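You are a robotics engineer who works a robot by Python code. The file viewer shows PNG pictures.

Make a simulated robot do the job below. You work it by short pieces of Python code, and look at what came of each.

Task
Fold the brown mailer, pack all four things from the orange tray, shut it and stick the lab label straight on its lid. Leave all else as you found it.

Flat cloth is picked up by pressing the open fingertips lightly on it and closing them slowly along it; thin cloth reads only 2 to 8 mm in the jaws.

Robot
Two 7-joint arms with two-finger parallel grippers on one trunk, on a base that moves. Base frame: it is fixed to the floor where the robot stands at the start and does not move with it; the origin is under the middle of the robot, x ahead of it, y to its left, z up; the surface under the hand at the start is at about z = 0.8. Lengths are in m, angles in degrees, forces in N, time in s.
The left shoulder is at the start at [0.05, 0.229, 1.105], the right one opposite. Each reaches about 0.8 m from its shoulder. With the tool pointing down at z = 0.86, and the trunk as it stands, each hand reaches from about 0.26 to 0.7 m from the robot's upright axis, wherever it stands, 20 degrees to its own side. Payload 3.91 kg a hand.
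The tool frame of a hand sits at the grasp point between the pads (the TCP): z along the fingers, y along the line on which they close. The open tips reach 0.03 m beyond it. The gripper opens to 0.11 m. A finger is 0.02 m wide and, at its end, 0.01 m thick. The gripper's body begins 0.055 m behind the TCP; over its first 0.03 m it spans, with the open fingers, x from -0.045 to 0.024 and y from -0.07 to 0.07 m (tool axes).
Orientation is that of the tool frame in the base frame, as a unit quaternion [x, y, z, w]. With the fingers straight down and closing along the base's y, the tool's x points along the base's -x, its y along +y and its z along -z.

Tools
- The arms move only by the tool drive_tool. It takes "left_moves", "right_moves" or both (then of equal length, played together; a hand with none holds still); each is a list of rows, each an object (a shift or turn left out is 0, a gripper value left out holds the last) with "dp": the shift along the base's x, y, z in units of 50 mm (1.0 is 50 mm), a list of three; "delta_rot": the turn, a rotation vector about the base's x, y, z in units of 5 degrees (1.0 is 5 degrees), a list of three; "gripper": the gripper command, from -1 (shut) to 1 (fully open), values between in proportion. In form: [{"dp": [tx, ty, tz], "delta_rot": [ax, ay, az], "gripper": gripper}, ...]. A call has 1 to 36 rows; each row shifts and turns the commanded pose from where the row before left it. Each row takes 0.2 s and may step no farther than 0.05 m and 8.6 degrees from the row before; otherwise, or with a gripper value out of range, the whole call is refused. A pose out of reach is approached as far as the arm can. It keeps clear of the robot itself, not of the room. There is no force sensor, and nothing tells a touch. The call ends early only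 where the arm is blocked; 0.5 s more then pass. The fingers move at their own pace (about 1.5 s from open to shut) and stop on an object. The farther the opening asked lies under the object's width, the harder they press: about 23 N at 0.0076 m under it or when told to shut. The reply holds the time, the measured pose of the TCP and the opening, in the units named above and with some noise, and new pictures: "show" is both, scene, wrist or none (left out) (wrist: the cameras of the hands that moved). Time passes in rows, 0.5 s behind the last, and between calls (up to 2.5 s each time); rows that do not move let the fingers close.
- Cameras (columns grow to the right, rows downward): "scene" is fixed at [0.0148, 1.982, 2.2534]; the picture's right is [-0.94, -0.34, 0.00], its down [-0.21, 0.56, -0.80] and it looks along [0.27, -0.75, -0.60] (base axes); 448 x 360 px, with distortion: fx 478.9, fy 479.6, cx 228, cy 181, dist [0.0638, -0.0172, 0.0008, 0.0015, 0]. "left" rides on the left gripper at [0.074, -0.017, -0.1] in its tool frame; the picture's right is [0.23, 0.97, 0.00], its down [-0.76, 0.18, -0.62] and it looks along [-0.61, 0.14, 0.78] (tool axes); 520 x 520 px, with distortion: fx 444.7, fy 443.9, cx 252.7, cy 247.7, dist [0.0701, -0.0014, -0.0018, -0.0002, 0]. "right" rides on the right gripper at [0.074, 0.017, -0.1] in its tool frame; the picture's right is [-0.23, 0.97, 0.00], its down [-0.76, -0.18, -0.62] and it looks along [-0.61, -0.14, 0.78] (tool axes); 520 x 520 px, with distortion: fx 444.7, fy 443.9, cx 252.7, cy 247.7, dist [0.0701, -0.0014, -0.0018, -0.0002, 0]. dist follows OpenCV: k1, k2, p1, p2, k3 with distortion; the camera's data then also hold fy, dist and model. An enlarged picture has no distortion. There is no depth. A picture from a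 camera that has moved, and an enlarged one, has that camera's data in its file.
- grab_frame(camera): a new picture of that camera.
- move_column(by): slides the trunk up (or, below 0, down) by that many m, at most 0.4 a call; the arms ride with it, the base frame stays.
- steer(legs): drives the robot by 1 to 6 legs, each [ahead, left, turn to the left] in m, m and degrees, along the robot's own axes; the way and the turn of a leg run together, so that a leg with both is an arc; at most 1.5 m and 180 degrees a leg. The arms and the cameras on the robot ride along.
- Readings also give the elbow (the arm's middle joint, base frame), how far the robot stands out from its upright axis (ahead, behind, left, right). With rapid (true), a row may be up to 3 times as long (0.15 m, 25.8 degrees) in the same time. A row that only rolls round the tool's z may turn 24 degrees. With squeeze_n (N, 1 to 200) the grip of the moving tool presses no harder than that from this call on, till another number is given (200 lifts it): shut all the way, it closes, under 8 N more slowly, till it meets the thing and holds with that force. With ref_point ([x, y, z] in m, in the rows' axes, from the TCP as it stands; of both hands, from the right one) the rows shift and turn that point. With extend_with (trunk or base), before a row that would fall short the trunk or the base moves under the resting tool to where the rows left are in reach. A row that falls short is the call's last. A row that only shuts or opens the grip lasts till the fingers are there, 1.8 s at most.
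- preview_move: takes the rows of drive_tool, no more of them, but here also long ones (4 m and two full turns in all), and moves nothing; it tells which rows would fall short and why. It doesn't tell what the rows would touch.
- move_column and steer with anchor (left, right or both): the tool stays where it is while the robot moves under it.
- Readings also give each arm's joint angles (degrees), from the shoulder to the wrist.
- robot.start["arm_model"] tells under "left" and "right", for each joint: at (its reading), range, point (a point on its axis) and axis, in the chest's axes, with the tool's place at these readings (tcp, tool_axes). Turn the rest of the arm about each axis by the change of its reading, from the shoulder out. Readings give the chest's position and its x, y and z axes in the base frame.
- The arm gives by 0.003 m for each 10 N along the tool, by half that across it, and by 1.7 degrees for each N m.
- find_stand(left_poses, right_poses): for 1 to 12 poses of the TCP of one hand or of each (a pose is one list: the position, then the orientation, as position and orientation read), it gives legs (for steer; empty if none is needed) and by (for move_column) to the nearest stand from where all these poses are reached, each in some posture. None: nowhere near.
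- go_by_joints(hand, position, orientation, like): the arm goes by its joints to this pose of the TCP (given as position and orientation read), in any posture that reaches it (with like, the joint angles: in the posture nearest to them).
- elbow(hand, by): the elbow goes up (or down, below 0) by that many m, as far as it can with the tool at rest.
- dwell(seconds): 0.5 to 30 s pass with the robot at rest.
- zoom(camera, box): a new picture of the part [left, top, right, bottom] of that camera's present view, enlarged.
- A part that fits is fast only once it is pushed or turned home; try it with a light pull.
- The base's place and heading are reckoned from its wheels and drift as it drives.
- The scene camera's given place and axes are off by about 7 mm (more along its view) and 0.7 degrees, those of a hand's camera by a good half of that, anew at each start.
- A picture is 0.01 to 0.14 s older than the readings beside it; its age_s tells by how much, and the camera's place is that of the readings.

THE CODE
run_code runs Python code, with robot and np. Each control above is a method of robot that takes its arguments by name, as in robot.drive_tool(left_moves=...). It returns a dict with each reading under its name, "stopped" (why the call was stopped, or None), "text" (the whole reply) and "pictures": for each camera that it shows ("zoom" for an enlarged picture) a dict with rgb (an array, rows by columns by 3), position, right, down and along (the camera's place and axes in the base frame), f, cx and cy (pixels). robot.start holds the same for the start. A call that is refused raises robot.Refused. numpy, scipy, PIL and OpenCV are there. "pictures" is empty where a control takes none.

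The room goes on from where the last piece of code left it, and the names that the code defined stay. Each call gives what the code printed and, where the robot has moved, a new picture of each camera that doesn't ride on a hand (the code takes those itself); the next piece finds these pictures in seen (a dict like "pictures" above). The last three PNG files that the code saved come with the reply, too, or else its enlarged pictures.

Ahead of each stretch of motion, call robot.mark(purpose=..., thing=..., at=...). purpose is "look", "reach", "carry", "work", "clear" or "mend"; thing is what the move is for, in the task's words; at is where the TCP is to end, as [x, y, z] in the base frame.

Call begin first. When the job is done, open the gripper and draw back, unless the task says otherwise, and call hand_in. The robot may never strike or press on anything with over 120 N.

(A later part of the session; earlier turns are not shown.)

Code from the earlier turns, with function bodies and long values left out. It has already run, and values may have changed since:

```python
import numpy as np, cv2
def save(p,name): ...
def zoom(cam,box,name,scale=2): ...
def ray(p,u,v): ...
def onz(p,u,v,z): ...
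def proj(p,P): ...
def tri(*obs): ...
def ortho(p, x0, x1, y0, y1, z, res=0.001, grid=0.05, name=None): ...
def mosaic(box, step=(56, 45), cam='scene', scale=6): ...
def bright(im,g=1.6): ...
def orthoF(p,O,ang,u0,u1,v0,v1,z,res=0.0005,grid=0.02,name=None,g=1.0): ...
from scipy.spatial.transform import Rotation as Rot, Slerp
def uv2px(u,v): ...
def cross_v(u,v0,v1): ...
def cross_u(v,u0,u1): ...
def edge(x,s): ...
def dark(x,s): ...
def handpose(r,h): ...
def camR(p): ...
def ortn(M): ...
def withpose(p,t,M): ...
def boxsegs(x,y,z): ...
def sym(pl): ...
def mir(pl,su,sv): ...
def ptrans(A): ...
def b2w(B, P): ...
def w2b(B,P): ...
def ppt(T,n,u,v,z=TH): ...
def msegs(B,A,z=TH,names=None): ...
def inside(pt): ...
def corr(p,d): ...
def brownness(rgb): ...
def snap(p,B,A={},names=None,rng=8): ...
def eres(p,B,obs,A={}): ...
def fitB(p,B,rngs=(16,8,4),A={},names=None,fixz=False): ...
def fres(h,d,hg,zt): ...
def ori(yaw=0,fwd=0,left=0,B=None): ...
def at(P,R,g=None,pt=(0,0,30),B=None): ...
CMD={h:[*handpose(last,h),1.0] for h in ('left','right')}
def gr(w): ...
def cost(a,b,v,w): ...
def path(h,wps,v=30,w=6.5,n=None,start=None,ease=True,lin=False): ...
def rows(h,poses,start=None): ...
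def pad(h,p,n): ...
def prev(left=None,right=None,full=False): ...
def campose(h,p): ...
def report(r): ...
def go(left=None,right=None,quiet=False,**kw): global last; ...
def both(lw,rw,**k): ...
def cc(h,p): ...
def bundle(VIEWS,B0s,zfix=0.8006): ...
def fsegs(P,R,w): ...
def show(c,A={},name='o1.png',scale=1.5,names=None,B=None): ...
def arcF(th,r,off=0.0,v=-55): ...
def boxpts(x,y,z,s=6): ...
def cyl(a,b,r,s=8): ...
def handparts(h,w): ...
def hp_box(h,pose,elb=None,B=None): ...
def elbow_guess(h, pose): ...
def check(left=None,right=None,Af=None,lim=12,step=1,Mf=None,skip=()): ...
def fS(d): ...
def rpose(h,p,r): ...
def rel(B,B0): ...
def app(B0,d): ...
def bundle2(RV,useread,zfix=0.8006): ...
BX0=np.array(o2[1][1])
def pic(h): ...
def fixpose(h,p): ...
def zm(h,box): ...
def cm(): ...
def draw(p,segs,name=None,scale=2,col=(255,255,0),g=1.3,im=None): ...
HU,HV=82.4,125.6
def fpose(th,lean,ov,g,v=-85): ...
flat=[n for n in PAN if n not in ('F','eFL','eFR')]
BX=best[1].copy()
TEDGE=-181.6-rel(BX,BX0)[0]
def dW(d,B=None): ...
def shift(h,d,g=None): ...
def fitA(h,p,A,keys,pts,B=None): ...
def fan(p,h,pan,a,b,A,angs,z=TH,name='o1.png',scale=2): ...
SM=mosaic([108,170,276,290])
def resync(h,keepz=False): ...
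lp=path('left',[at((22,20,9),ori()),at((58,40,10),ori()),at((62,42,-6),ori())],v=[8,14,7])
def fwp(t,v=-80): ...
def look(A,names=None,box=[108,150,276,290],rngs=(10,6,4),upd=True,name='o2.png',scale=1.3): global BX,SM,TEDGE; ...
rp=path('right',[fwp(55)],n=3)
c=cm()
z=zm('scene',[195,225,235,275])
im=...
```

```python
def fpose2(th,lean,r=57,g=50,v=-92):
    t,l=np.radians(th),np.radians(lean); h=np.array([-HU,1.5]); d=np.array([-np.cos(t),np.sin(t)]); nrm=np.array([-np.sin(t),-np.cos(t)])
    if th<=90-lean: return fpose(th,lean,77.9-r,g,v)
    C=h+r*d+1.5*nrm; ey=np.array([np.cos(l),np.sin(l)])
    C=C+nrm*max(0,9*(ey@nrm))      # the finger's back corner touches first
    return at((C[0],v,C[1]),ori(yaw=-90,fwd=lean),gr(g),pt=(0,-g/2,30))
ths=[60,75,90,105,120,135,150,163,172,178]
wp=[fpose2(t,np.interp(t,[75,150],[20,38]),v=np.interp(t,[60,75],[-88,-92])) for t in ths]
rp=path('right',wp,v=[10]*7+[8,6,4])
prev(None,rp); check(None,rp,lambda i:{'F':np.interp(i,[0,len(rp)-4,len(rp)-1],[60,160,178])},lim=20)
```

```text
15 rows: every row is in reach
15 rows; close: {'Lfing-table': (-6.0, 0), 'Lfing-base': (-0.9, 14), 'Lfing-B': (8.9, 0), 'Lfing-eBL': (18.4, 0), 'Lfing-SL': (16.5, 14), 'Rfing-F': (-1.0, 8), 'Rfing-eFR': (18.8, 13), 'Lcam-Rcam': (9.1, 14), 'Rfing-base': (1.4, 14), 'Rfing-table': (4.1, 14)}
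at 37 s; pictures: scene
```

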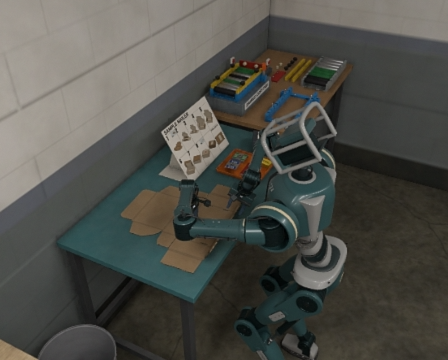

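```python
wp=[fpose2(t,np.interp(t,[75,150],[20,38]),v=np.interp(t,[58,62],[-88,-100])) for t in [58]+ths[1:]]
rp=path('right',wp,v=[10]*7+[8,6,4])
robot.mark(purpose='work',thing='brown mailer: fold the front wall flat to break its crease',at=list(rp[-1][0]))
r=go(None,rp); c=cm()
look({'F':175},['lid','tuck','dL','dR','B','eBL','eBR','IL','IR'])
show(c,{'F':175})
```

```text
left tip [63.5 43.2  2.8] meas-cmd [1.9 0.7 8.8] [ 0.  -0.7  0.5] grip 110.0 q [  82   19  -95   82  -96   82 -112] elb [-67. 308. 266.]
right tip [ -9.9 -99.6  36.2] meas-cmd [-3.8  0.4 10.6] [-0.2  0.4  0.2] grip 48.2 q [  81   36 -102  129 -144   83    5] elb [-159. -394.  260.]
t 39.9 stopped None chest z 1.106
fit 166 0.16 [0.67 0.09 0.21]
at 40 s; pictures: scene, o2.png, o1.png
```

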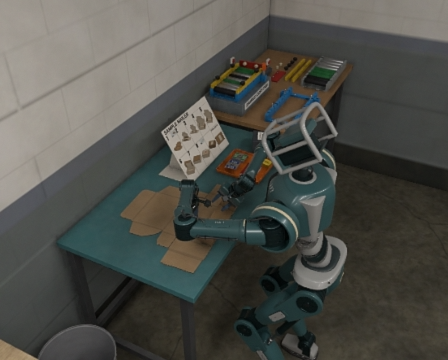

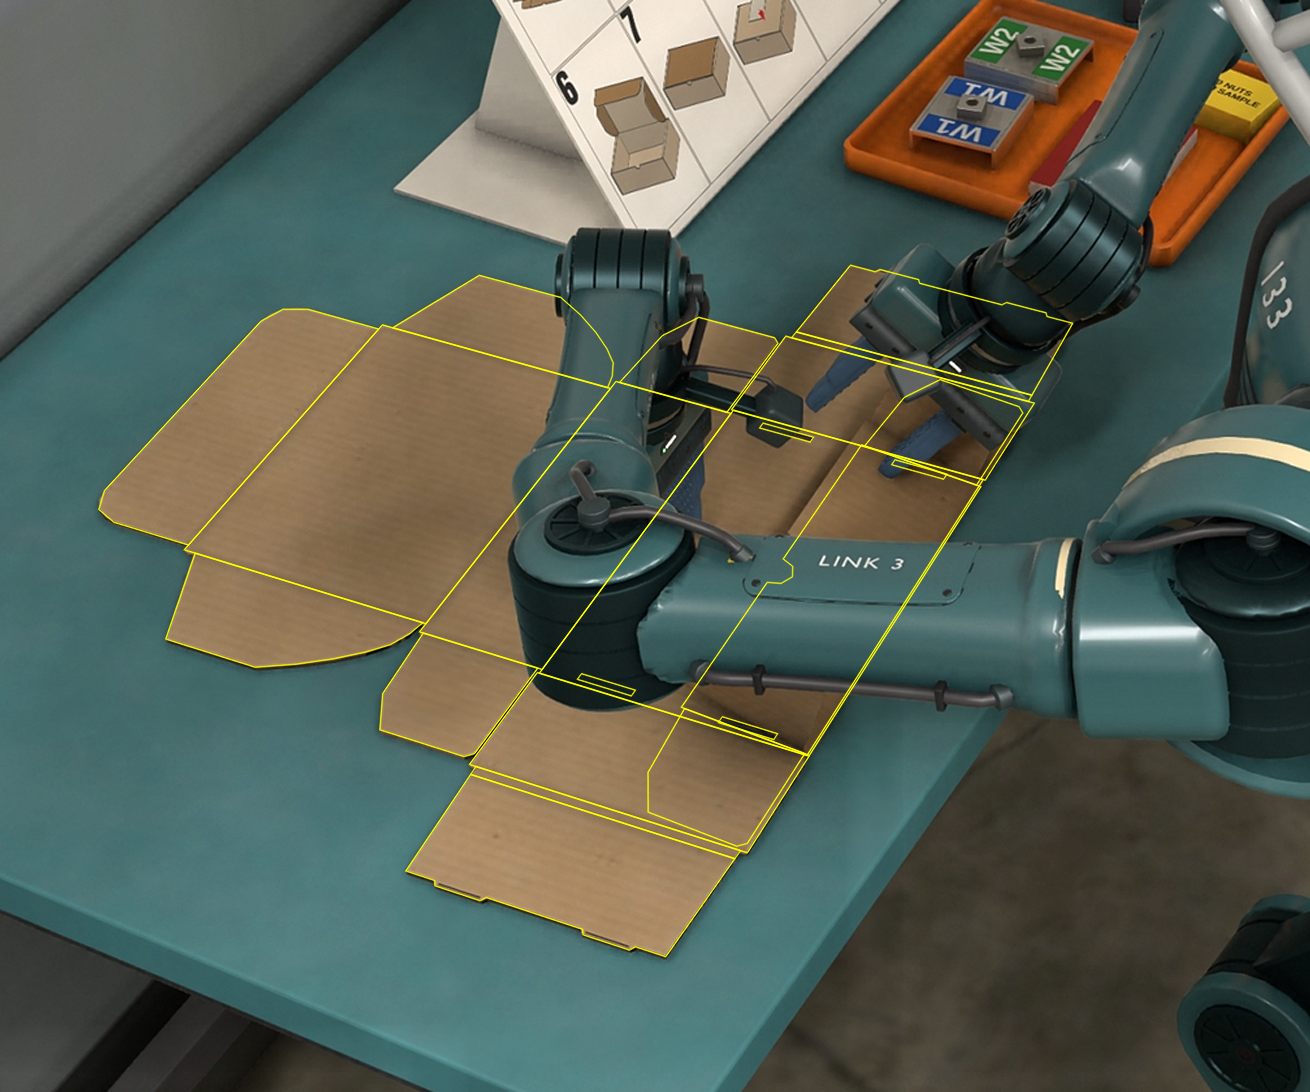

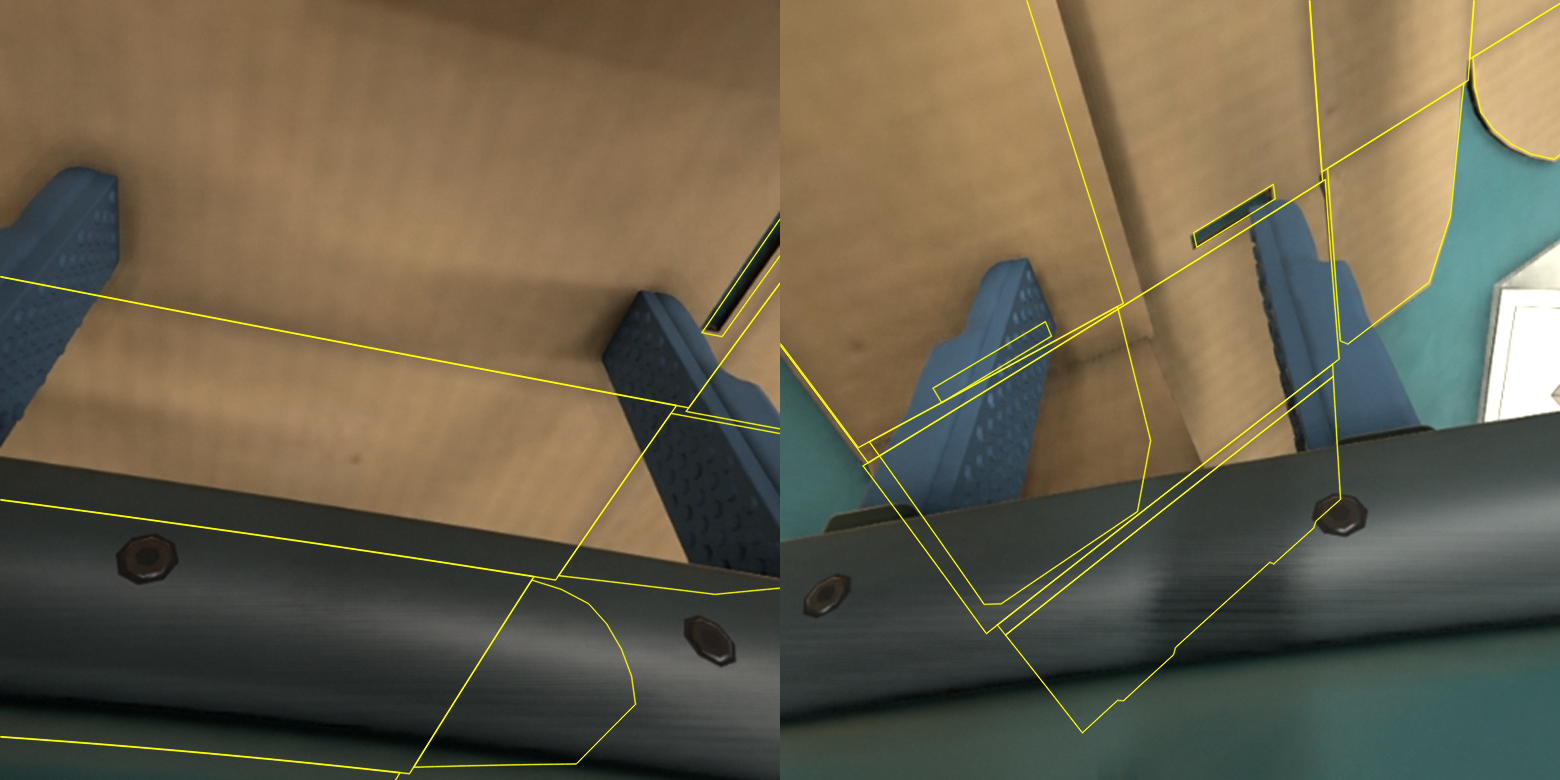

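```python
z=zm('scene',[188,228,228,264]); draw(z,[],'o2.png',g=2.2)
z=zm('right',[110,150,330,330]); draw(z,[],'o3.png',g=1.8)
print(fitA('right',c['right'],{'F':165},['F'],[('F',-160.3,-122.3,0,((1152-780)/1.5,337/1.5))]))
```

```text
({'F': np.float64(161.6)}, array([ 1.7, -1. ]))
at 40 s; pictures: o2.png, o3.png
```

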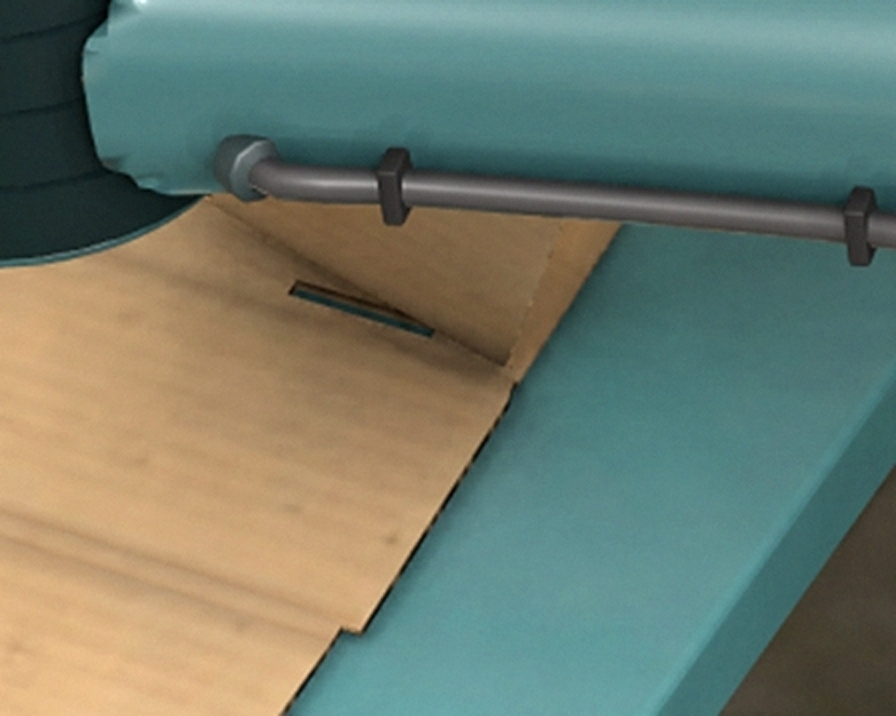

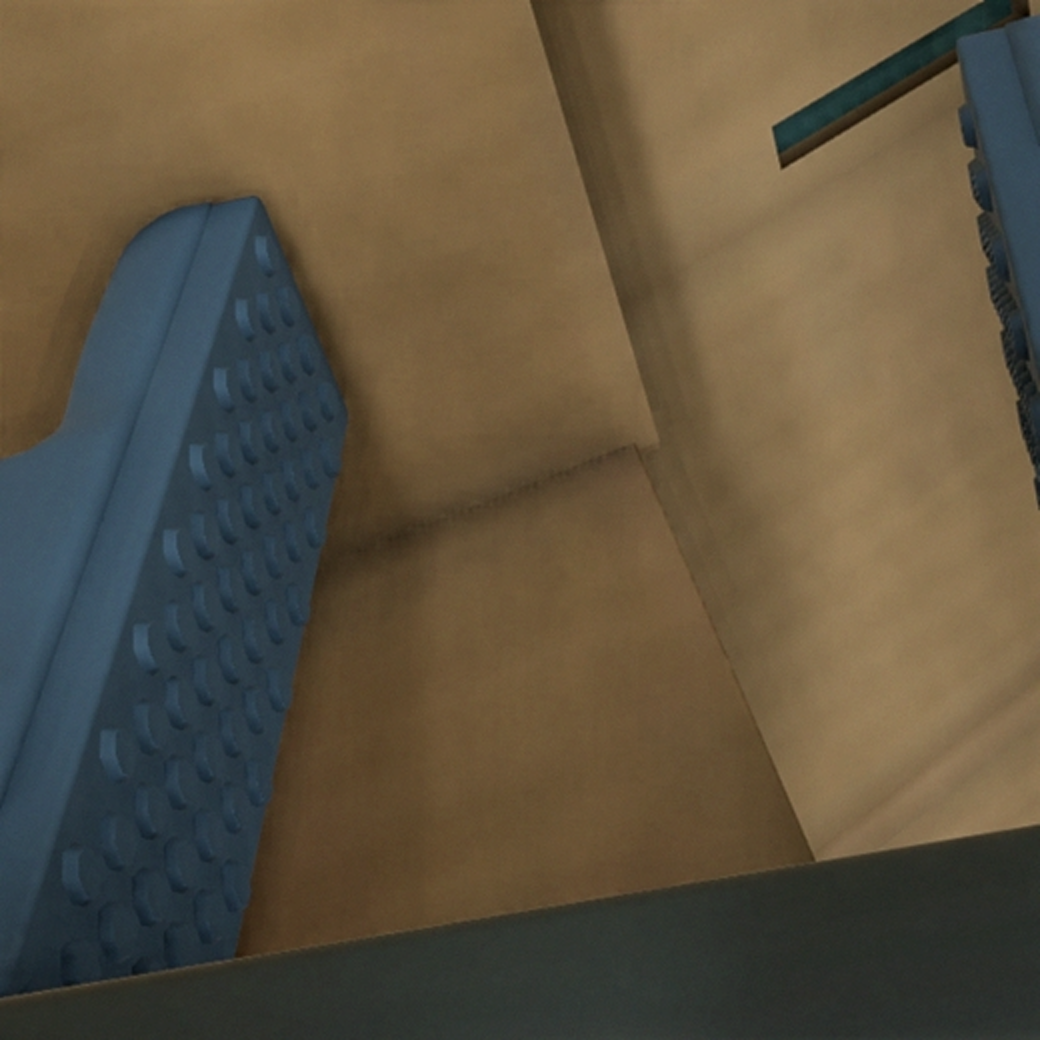

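```python
wp=[fpose2(t,np.interp(t,[75,150],[20,38]),v=-100) for t in (160,140,120,100,82,66)]
rp=path('right',wp,v=14)
robot.mark(purpose='work',thing='brown mailer: let the front wall spring back',at=list(rp[-1][0]))
r=go(None,rp); c=cm()
look({'F':78},flat)
fan(c['right'],'right','F',(-160.3,-50),(-160.3,-122.3),{},range(60,111,5))
```

```text
left tip [62.9 42.9  2.8] meas-cmd [2.  0.7 8.8] [ 0.  -0.5  0.4] grip 110.0 q [  82   19  -95   82  -96   82 -112] elb [-67. 310. 264.]
right tip [-85.5 -98.7  59.4] meas-cmd [-0.7  1.4 -1.5] [-0.   0.  -0.3] grip 49.8 q [  84   38  -94  135 -118   89    4] elb [-160. -397.  279.]
t 42.3 stopped None chest z 1.1073
fit 201 0.18 [ 0.04 -0.01  0.01]
at 42 s; pictures: scene, o2.png, o1.png
```

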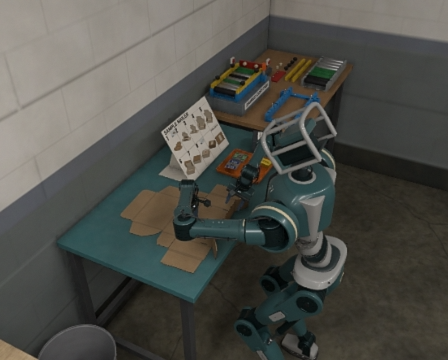

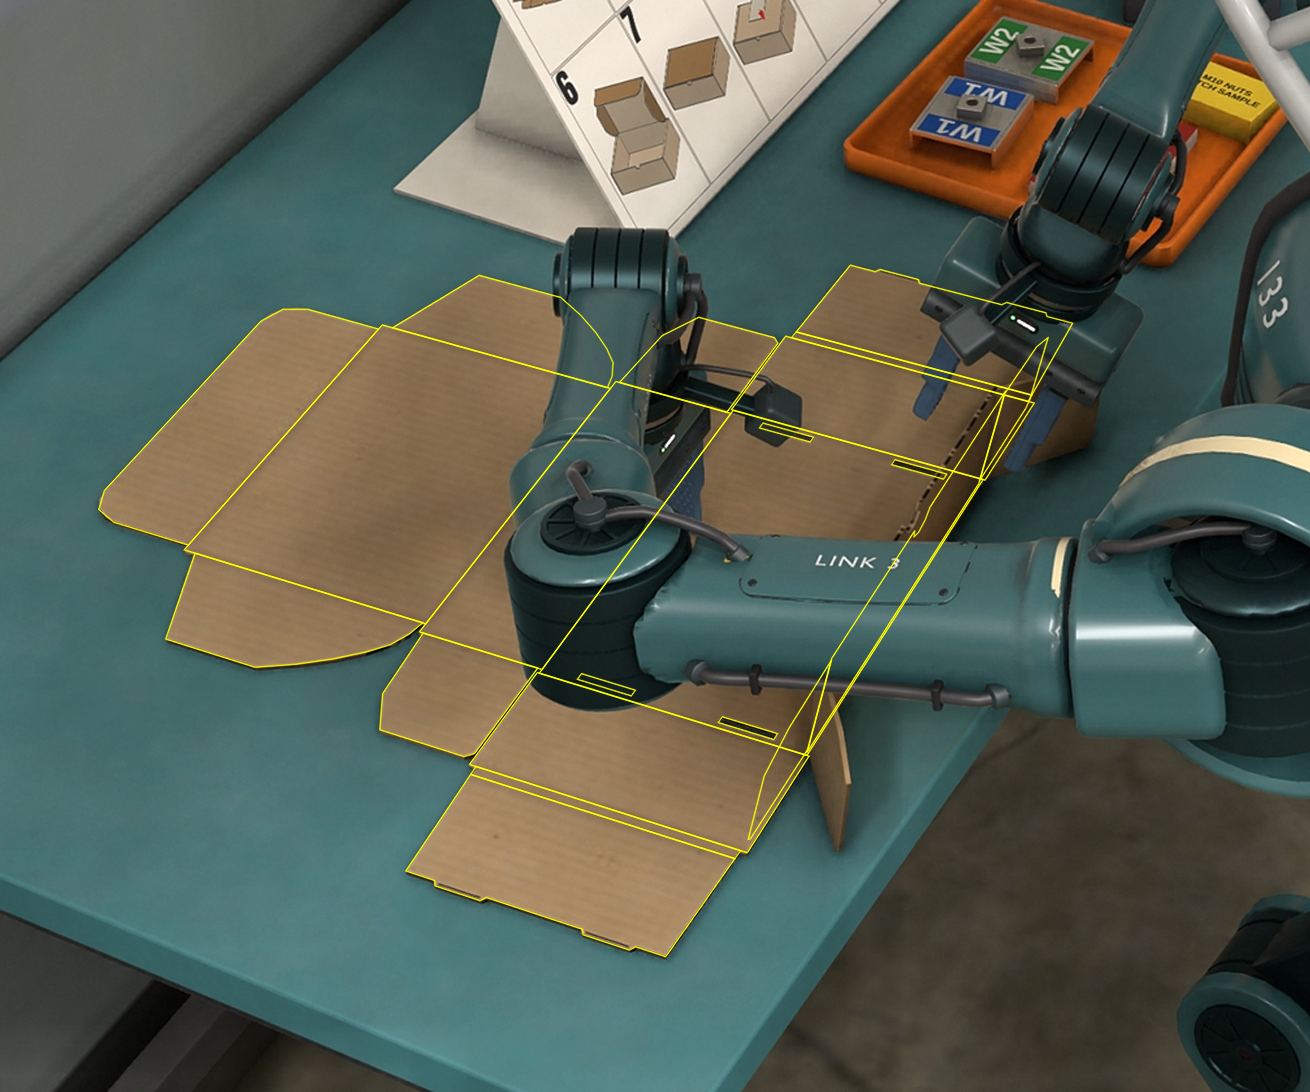

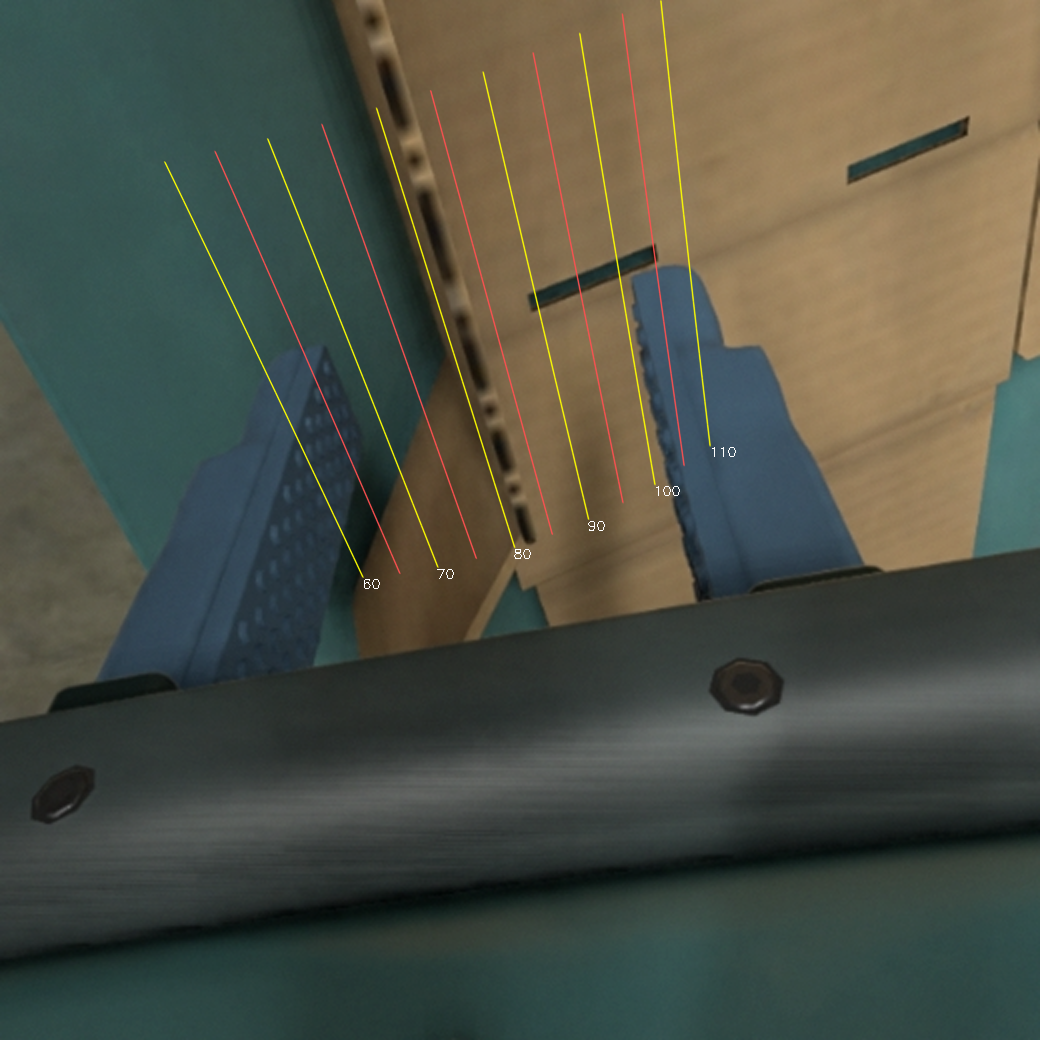

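```python
def px(x,y,s=1.3): return ((x+.5)/s-.5,(y+.5)/s-.5)
A={'F':83.5}
print(fitA('scene',SM,{**A,'eFL':-40},['eFL'],[('eFL',-89.3,199.8,1.5,px(838,849)),('eFL',-141.9,199.8,1.5,px(849,783))]))
print(fitA('scene',SM,{**A,'eFR':-40},['eFR'],[('eFR',-89.3,-199.8,1.5,px(1093,446))]))
print(fitA('right',c['right'],{**A,'eFR':-40},['eFR'],[('eFR',-85.2,-195.5,0,px(356,600,2))]))
for e in (-35,-45): print(ppt(ptrans({'F':83.5,'eFL':e}),'eFL',-85.2,195.5,0))
z=zm('scene',[200,232,230,262]); draw(z,[],'o2.png',g=2.2);
```

```text
({'eFL': np.float64(-36.3)}, array([ 1. ,  2.4, -0.6,  1.6]))
({'eFR': np.float64(-39.7)}, array([ 1.6, -1.2]))
({'eFR': np.float64(-35.5)}, array([ 1.2, -7.4]))
[-125.6474  181.3972   -0.5892]
[-135.1952  172.9925   -1.6771]
at 42 s; pictures: o2.png
```

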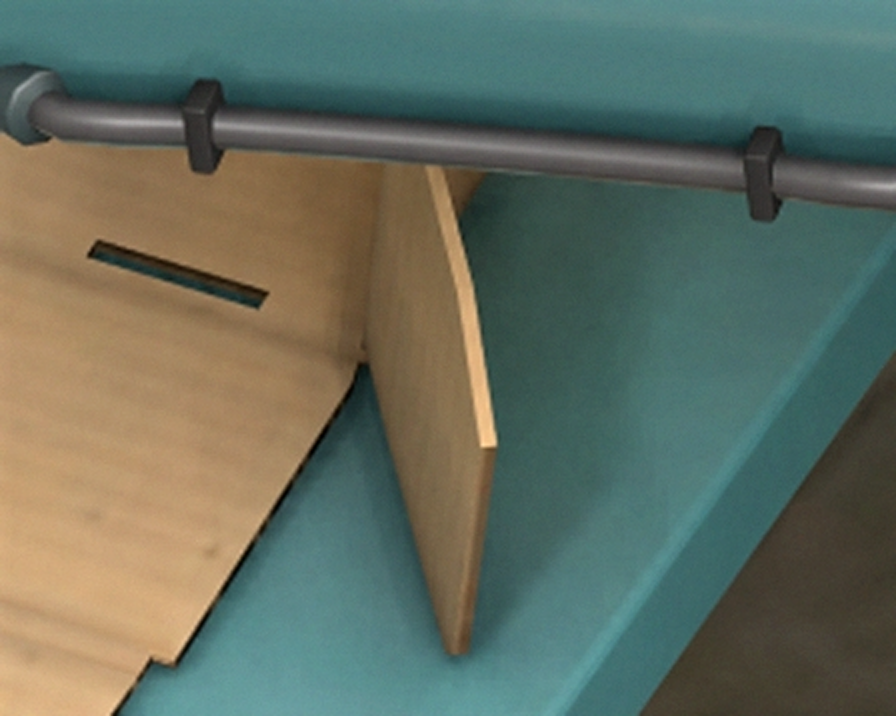

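```python
def onpanel(A,n,uvz,tx,tz,g,pt=(0,0,30),M=None,B=None):
    """hand fixed to panel n: tool point pt at flat coords uvz, tool x and z along flat directions tx, tz"""
    B=BX if B is None else B; T=ptrans(A)[n]
    if M is not None: T=M@T
    tx,tz=np.array(tx,float),np.array(tz,float); tx/=np.linalg.norm(tx); tz/=np.linalg.norm(tz)
    R=Rot.from_euler('z',B[3],degrees=True)*Rot.from_matrix(T[:3,:3]@np.stack([tx,np.cross(tz,tx),tz],1))
    return at((T@np.array([*uvz,1.]))[:3],R,None if g is None else gr(g),pt=pt,B=B)
def earFR(F,e,g): return onpanel({'F':F,'eFR':e},'eFR',(-82.4-45,-122.3-59,1.5),(0,1,0),(1,0,0),g)
A0={'F':83.5,'eFL':-37,'eFR':-37}
rp=path('right',[at((-93,-128,55),ori(yaw=-106,fwd=12),gr(50)),earFR(84,-37,36)],v=14)
check(None,rp,A0,lim=10); prev(None,rp)
tw=path('right',[earFR(np.interp(e,[-37,0,40],[84,87,86]),e,0) for e in range(-30,161,10)],v=12,w=8.3,start=earFR(84,-37,0))
prev(None,rp+tw); check(None,tw,lambda i:{'F':86,'eFL':-37,'eFR':np.interp(i,[-0.5,len(tw)-1.5],[-37,160])},lim=20,skip=('eFR',))
```

```text
8 rows; close: {'Lfing-table': (-6.0, 0), 'Lfing-base': (-0.5, 7), 'Lfing-B': (9.2, 0)}
8 rows: every row is in reach
33 rows: every row is in reach
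25 rows; close: {'Lfing-table': (-6.0, 0), 'Lfing-base': (-0.5, 24), 'Lfing-B': (9.2, 0), 'Lfing-eBL': (18.9, 24), 'Lfing-SL': (16.7, 0), 'Rfing-F': (0.9, 24)}
at 42 s; pictures: scene
```

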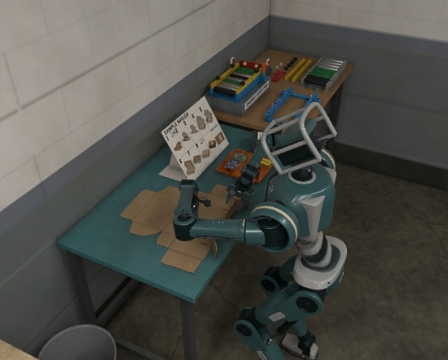

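```python
robot.mark(purpose='reach',thing='brown mailer: right front ear',at=list(rp[-1][0]))
r=go(None,rp); c=cm(); show({'right':c['right']},A0,name='o3.png')
cl=[earFR(84,-37,0)]
robot.mark(purpose='work',thing='brown mailer: fold the right front ear in',at=list(tw[-1][0]))
r=go(None,cl+tw,squeeze_n=12); c=cm()
A={'F':86,'eFL':-37,'eFR':160}
look(A,flat); show(c,A)
```

```text
left tip [62.9 42.9  2.8] meas-cmd [2.  0.7 8.8] [ 0.  -0.5  0.4] grip 110.0 q [  82   19  -95   82  -97   82 -112] elb [-68. 309. 265.]
right tip [-122.7 -167.9   39.8] meas-cmd [-0.3  1.4 -2.8] [ 0.2 -0.  -0.2] grip 35.6 q [  78   53  -90  136 -107   88   25] elb [-226. -455.  269.]
t 44.7 stopped None chest z 1.1098
left tip [62.5 43.   2.8] meas-cmd [1.7 0.8 8.8] [ 0.  -0.3  0. ] grip 110.0 q [  82   19  -95   82  -97   82 -113] elb [-67. 314. 265.]
right tip [-66.7 -66.4  46.9] meas-cmd [-1.3  0.5 -0.9] [-0.1 -0.1 -0.2] grip 2.8 q [  89   29  -97  116  -98   83 -166] elb [-140. -358.  301.]
t 51.8 stopped None chest z 1.1092
fit 189 0.17 [-0.71  0.65 -0.42]
at 52 s; pictures: scene, o3.png, o2.png, o1.png
```

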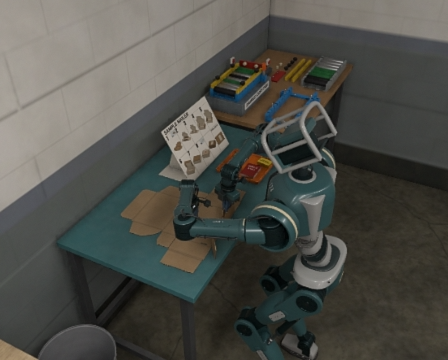

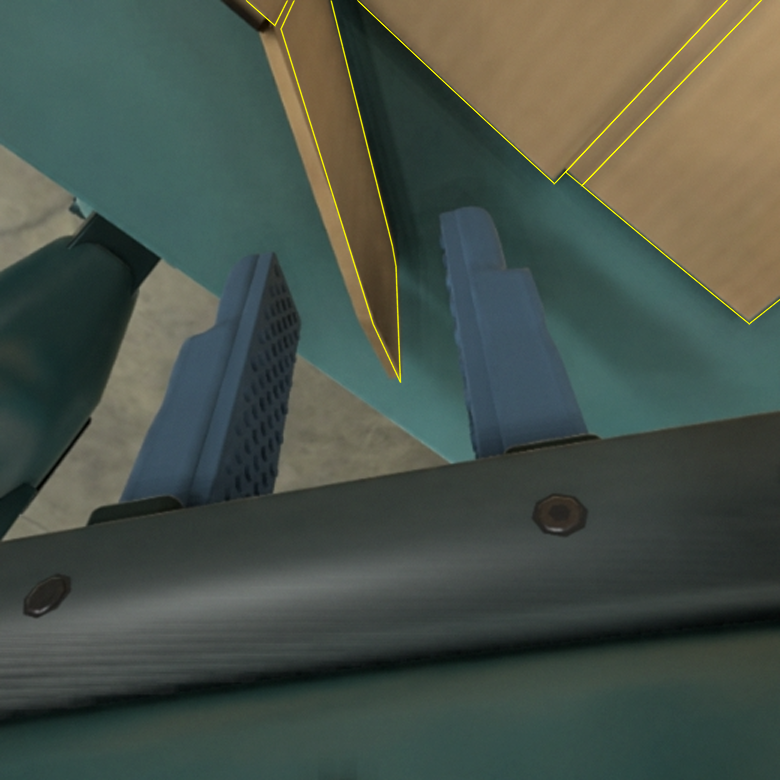

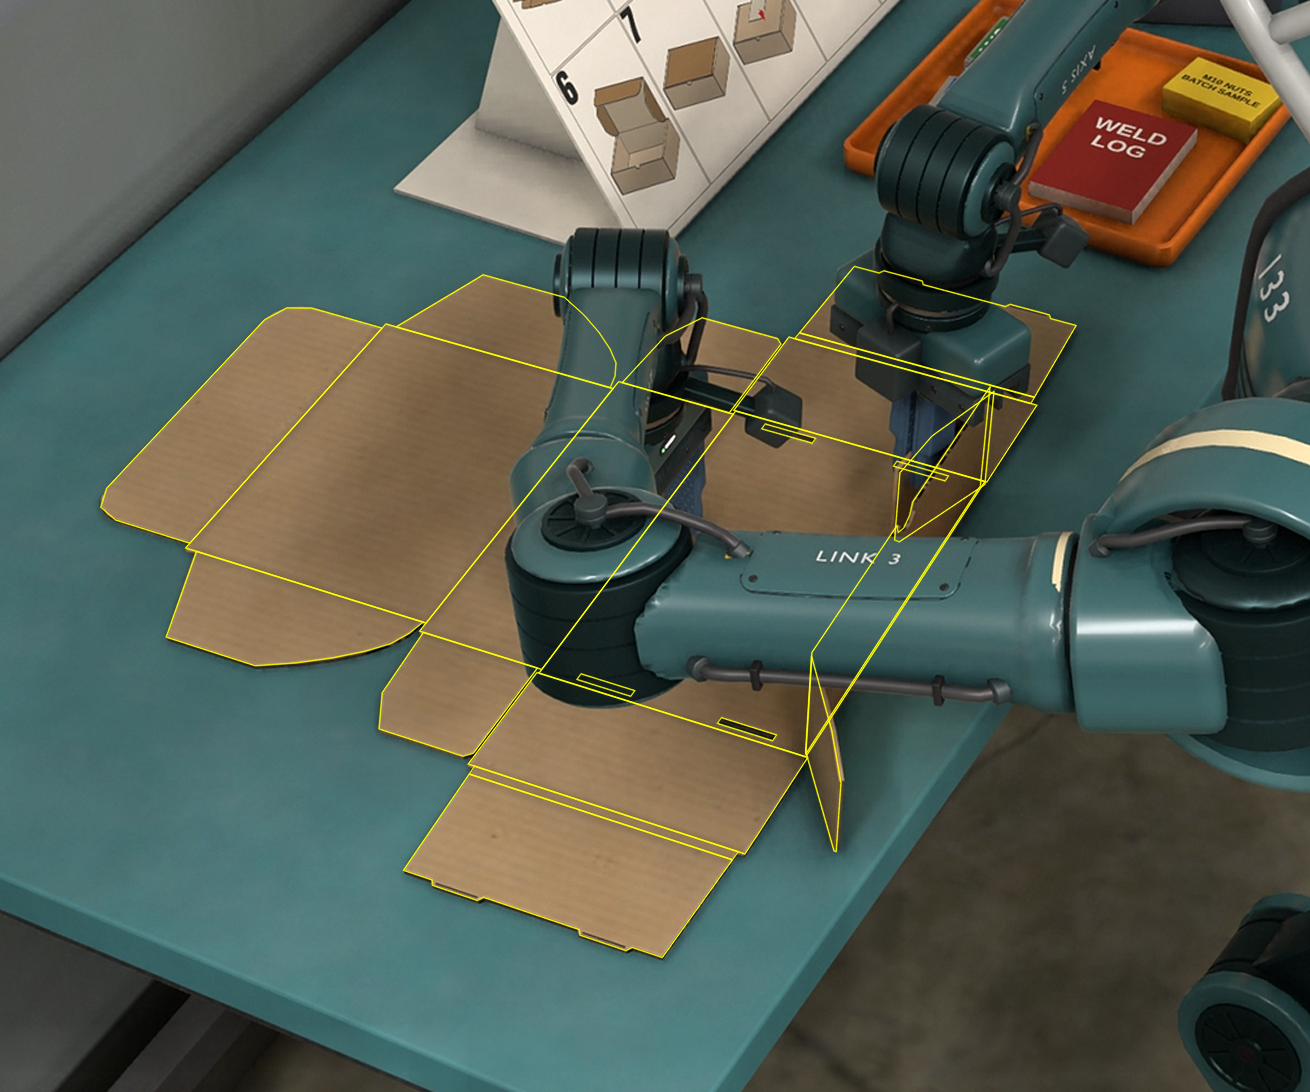

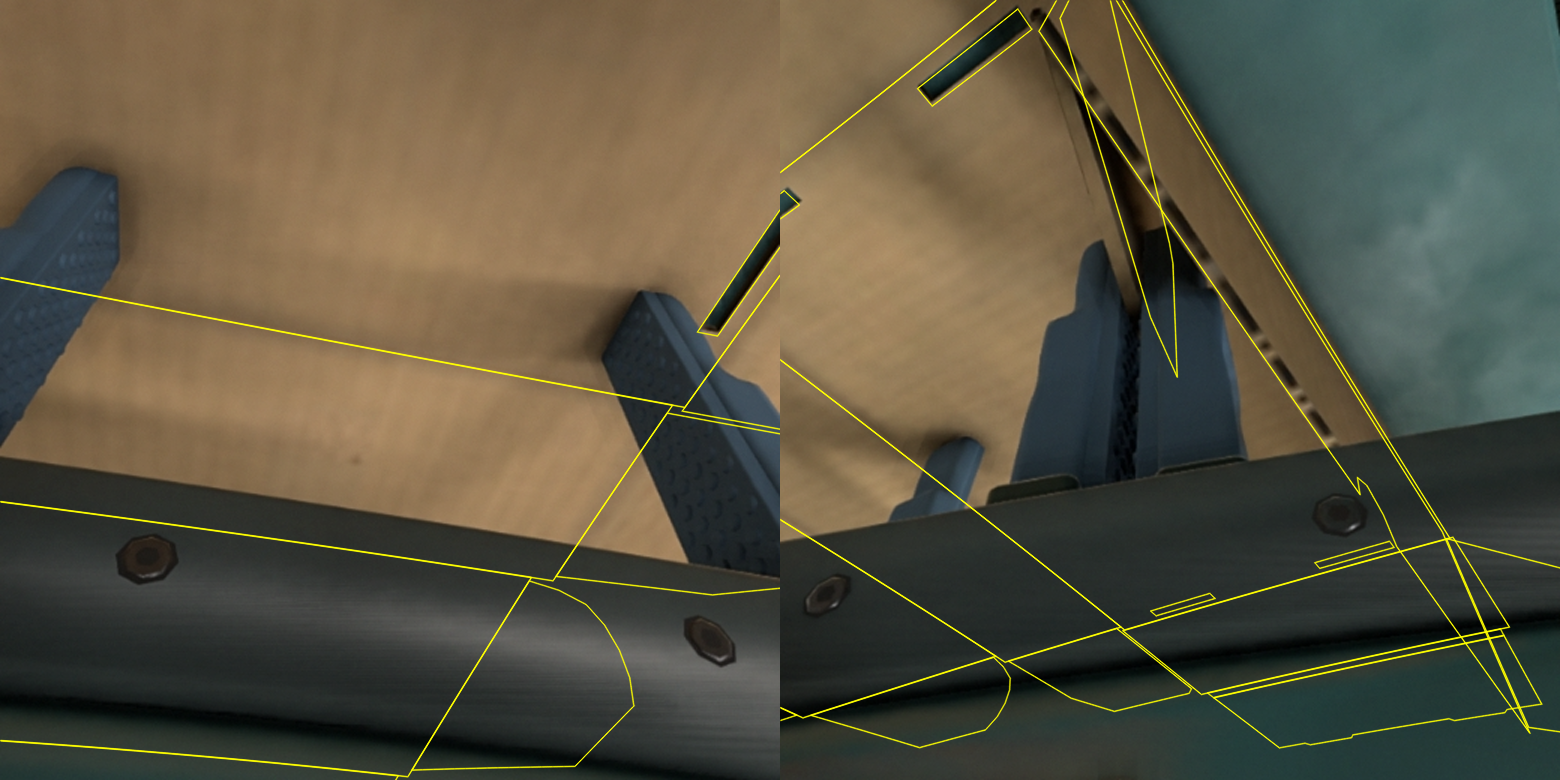

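```python
robot.mark(purpose='work',thing='brown mailer: set the crease of the right front ear',at=list(CMD['right'][0]))
robot.dwell(seconds=12)
def earFRo(F,e,g): return onpanel({'F':F,'eFR':e},'eFR',(-82.4-45,-122.3-59,0),(0,1,0),(1,0,0),g,pt=(0,-g/2,30))
rp=path('right',[earFRo(86,e,g) for e,g in ((150,3),(138,10),(125,18),(110,27),(95,36),(80,44),(66,50))],v=14,w=8.3)
robot.mark(purpose='clear',thing='brown mailer: right front ear',at=list(rp[-1][0]))
r=go(None,rp); c=cm()
A={'F':84,'eFL':-37,'eFR':76}
look(A,flat); 
fan(c['right'],'right','eFR',(-158.3,-122.3),(-154.8,-174.2),A,range(50,121,5))
```

```text
left tip [63.  42.9  2.8] meas-cmd [1.8 0.9 8.8] [ 0.  -0.3 -0.1] grip 110.0 q [  82   19  -95   82  -96   82 -113] elb [-68. 312. 265.]
right tip [ -25.  -123.3   49.4] meas-cmd [-2.9  1.5 -1.4] [ 0.1 -0.1  0. ] grip 50.1 q [ 85  37 -92 112 -99  86 -85] elb [-158. -398.  284.]
t 67.2 stopped None chest z 1.1089
fit 197 0.16 [ 0.07  0.15 -0.06]
at 67 s; pictures: scene, o2.png, o1.png
```

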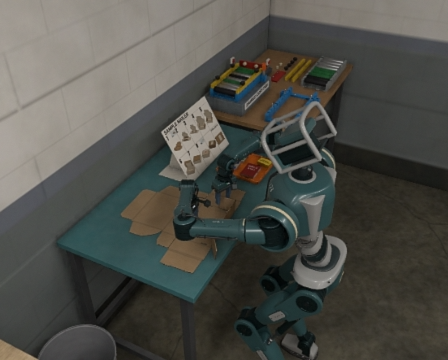

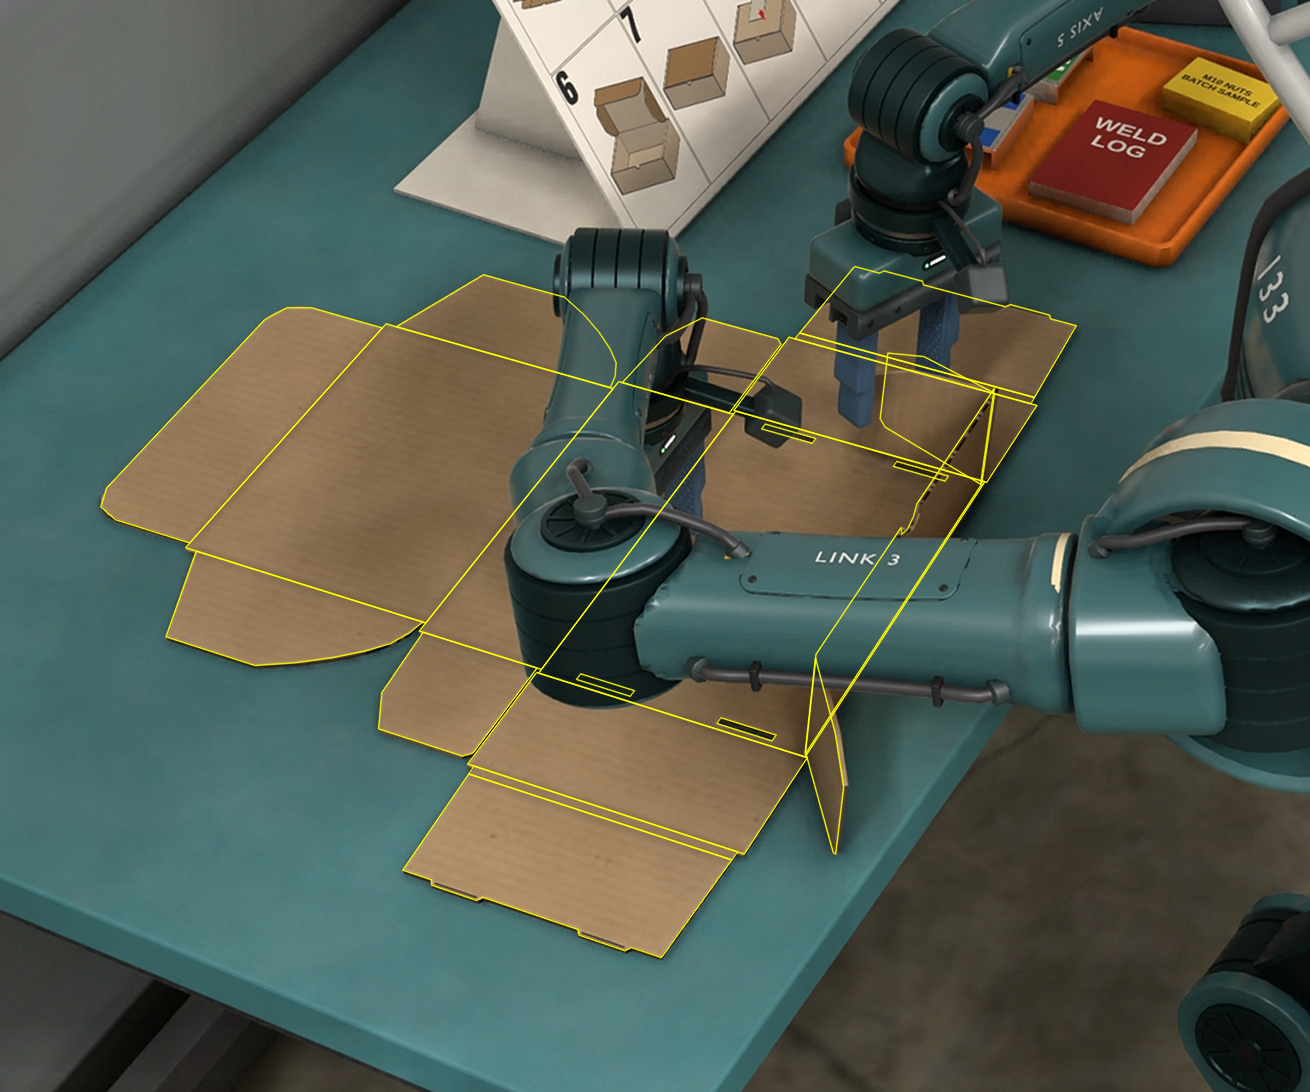

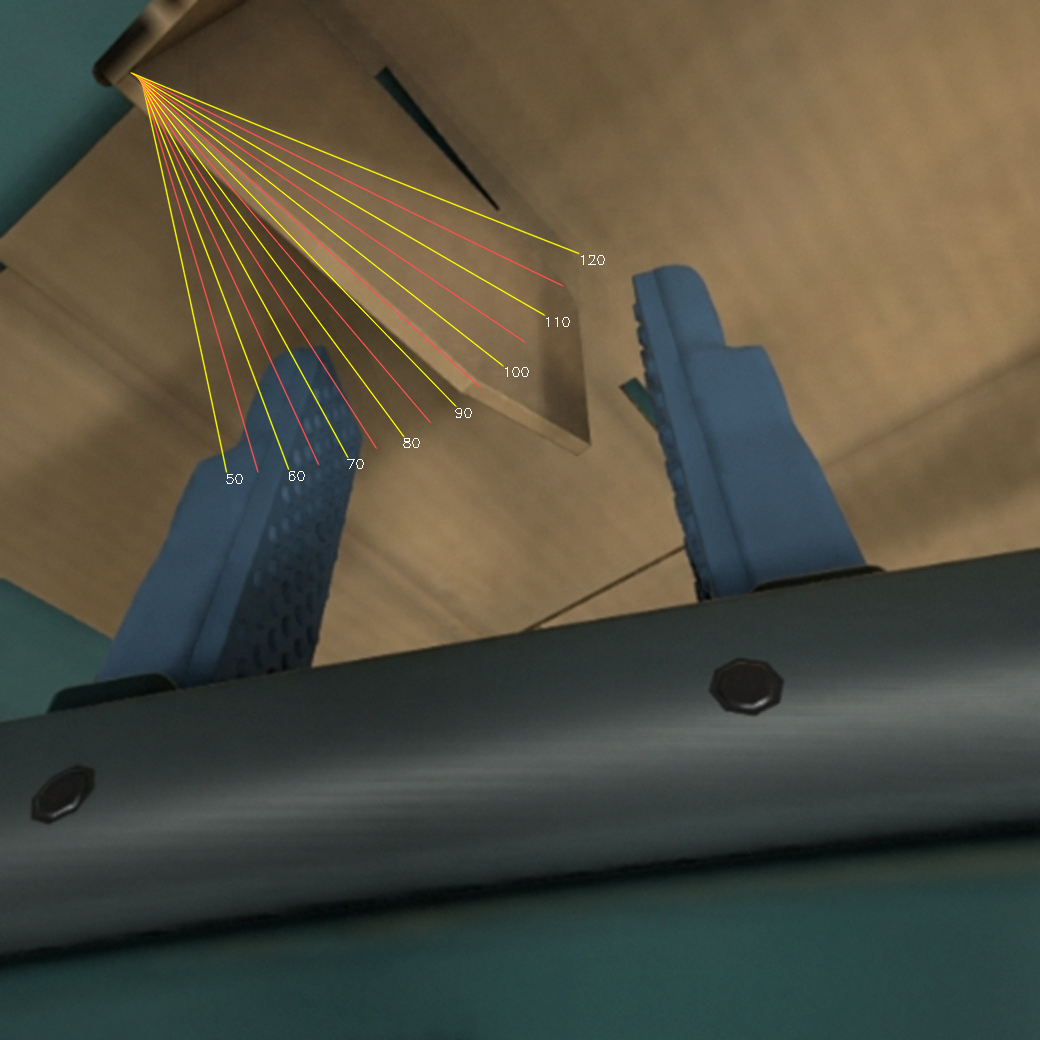

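```python
z=zm('scene',[188,228,228,264]); q=cc('scene',z)
for e in (-50,-60,-70,-80,-90):
    T=ptrans({'F':162,'eFL':e}); uv=proj(q,b2w(BX,[ppt(T,'eFL',-85.2,124,1.5),ppt(T,'eFL',-85.2,170,1.5)]))*2; d=uv[1]-uv[0]; print(e,uv[0].round(),np.degrees(np.arctan2(d[0],-d[1])).round(1))
print('seen',np.degrees(np.arctan2(553-507,365-228)))
def earFL(F,e,g,pt=None): return onpanel({'F':F,'eFL':e},'eFL',(-82.4-45,122.3+59,1.5),(0,-1,0),(1,0,0),g)
def earFLo(F,e,g): return onpanel({'F':F,'eFL':e},'eFL',(-82.4-45,122.3+59,0),(0,-1,0),(1,0,0),g,pt=(0,g/2,30))
A0={'F':83,'eFL':-37,'eFR':95}
g1=onpanel({'F':84,'eFR':92},'eFR',(-82.4-36,-122.3-48,1.5),(0,1,0),(1,0,0),0)
rp=path('right',[(g1[0],g1[1],gr(30)),g1],n=8)
e0=earFL(84,-37,36); 
lp=path('left',[at((55,48,40),ori(yaw=10),gr(104)),at((-10,115,112),ori(yaw=55),gr(75)),at((-105,165,112),ori(yaw=115,fwd=3),gr(44)),e0],w=8.3,v=28)
check(lp,rp,A0,lim=12); prev(lp,rp)
tw=path('left',[earFL(np.interp(e,[-37,0,40],[84,86,85]),e,0) for e in list(range(-30,151,10))+[156]],v=12,w=8.3,start=earFL(84,-37,0))
prev(lp+tw,rp)
```

```text
-50 [505. 370.] -64.1
-60 [505. 369.] 3.6
-70 [506. 368.] 16.3
-80 [507. 367.] 21.1
-90 [508. 366.] 23.6
seen 18.560322319785133
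18 rows; close: {'Lfing-table': (9.4, 0), 'Lfing-base': (6.4, 0), 'Lfing-B': (11.0, 0), 'Rfing-eFR': (-0.7, 6)}
18 rows: every row is in reach
43 rows: every row is in reach
at 67 s; pictures: scene, 290_zoom.png
```

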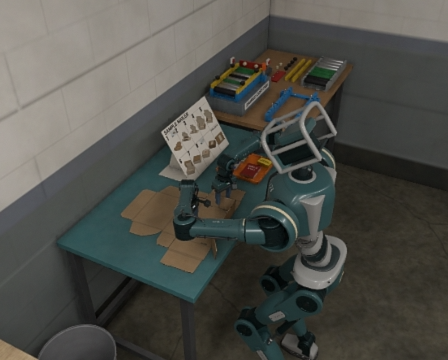

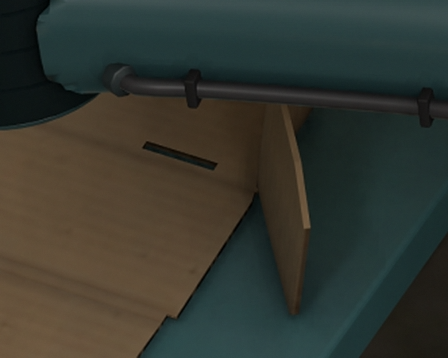

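```python
robot.mark(purpose='reach',thing='brown mailer: left front ear',at=list(lp[-1][0]))
r=go(lp,rp,squeeze_n=200); c=cm()
A0={'F':84,'eFL':-37,'eFR':92}
look(A0,flat); show(c,A0)
```

```text
left tip [-122.4  171.8   43.3] meas-cmd [0.1 2.4 0.7] [0.  0.2 0.1] grip 35.7 q [  85   54  -96  141 -106   86   39] elb [-158.  473.  289.]
right tip [ -40.1 -119.    41.9] meas-cmd [-1.7  1.5 -0.5] [ 0.1 -0.1 -0.2] grip 2.2 q [  86   38  -95  117 -102   83 -106] elb [-159. -402.  291.]
t 72.3 stopped None chest z 1.1065
fit 210 0.19 [-0.57  0.78 -0.03]
at 72 s; pictures: scene, o2.png, o1.png
```

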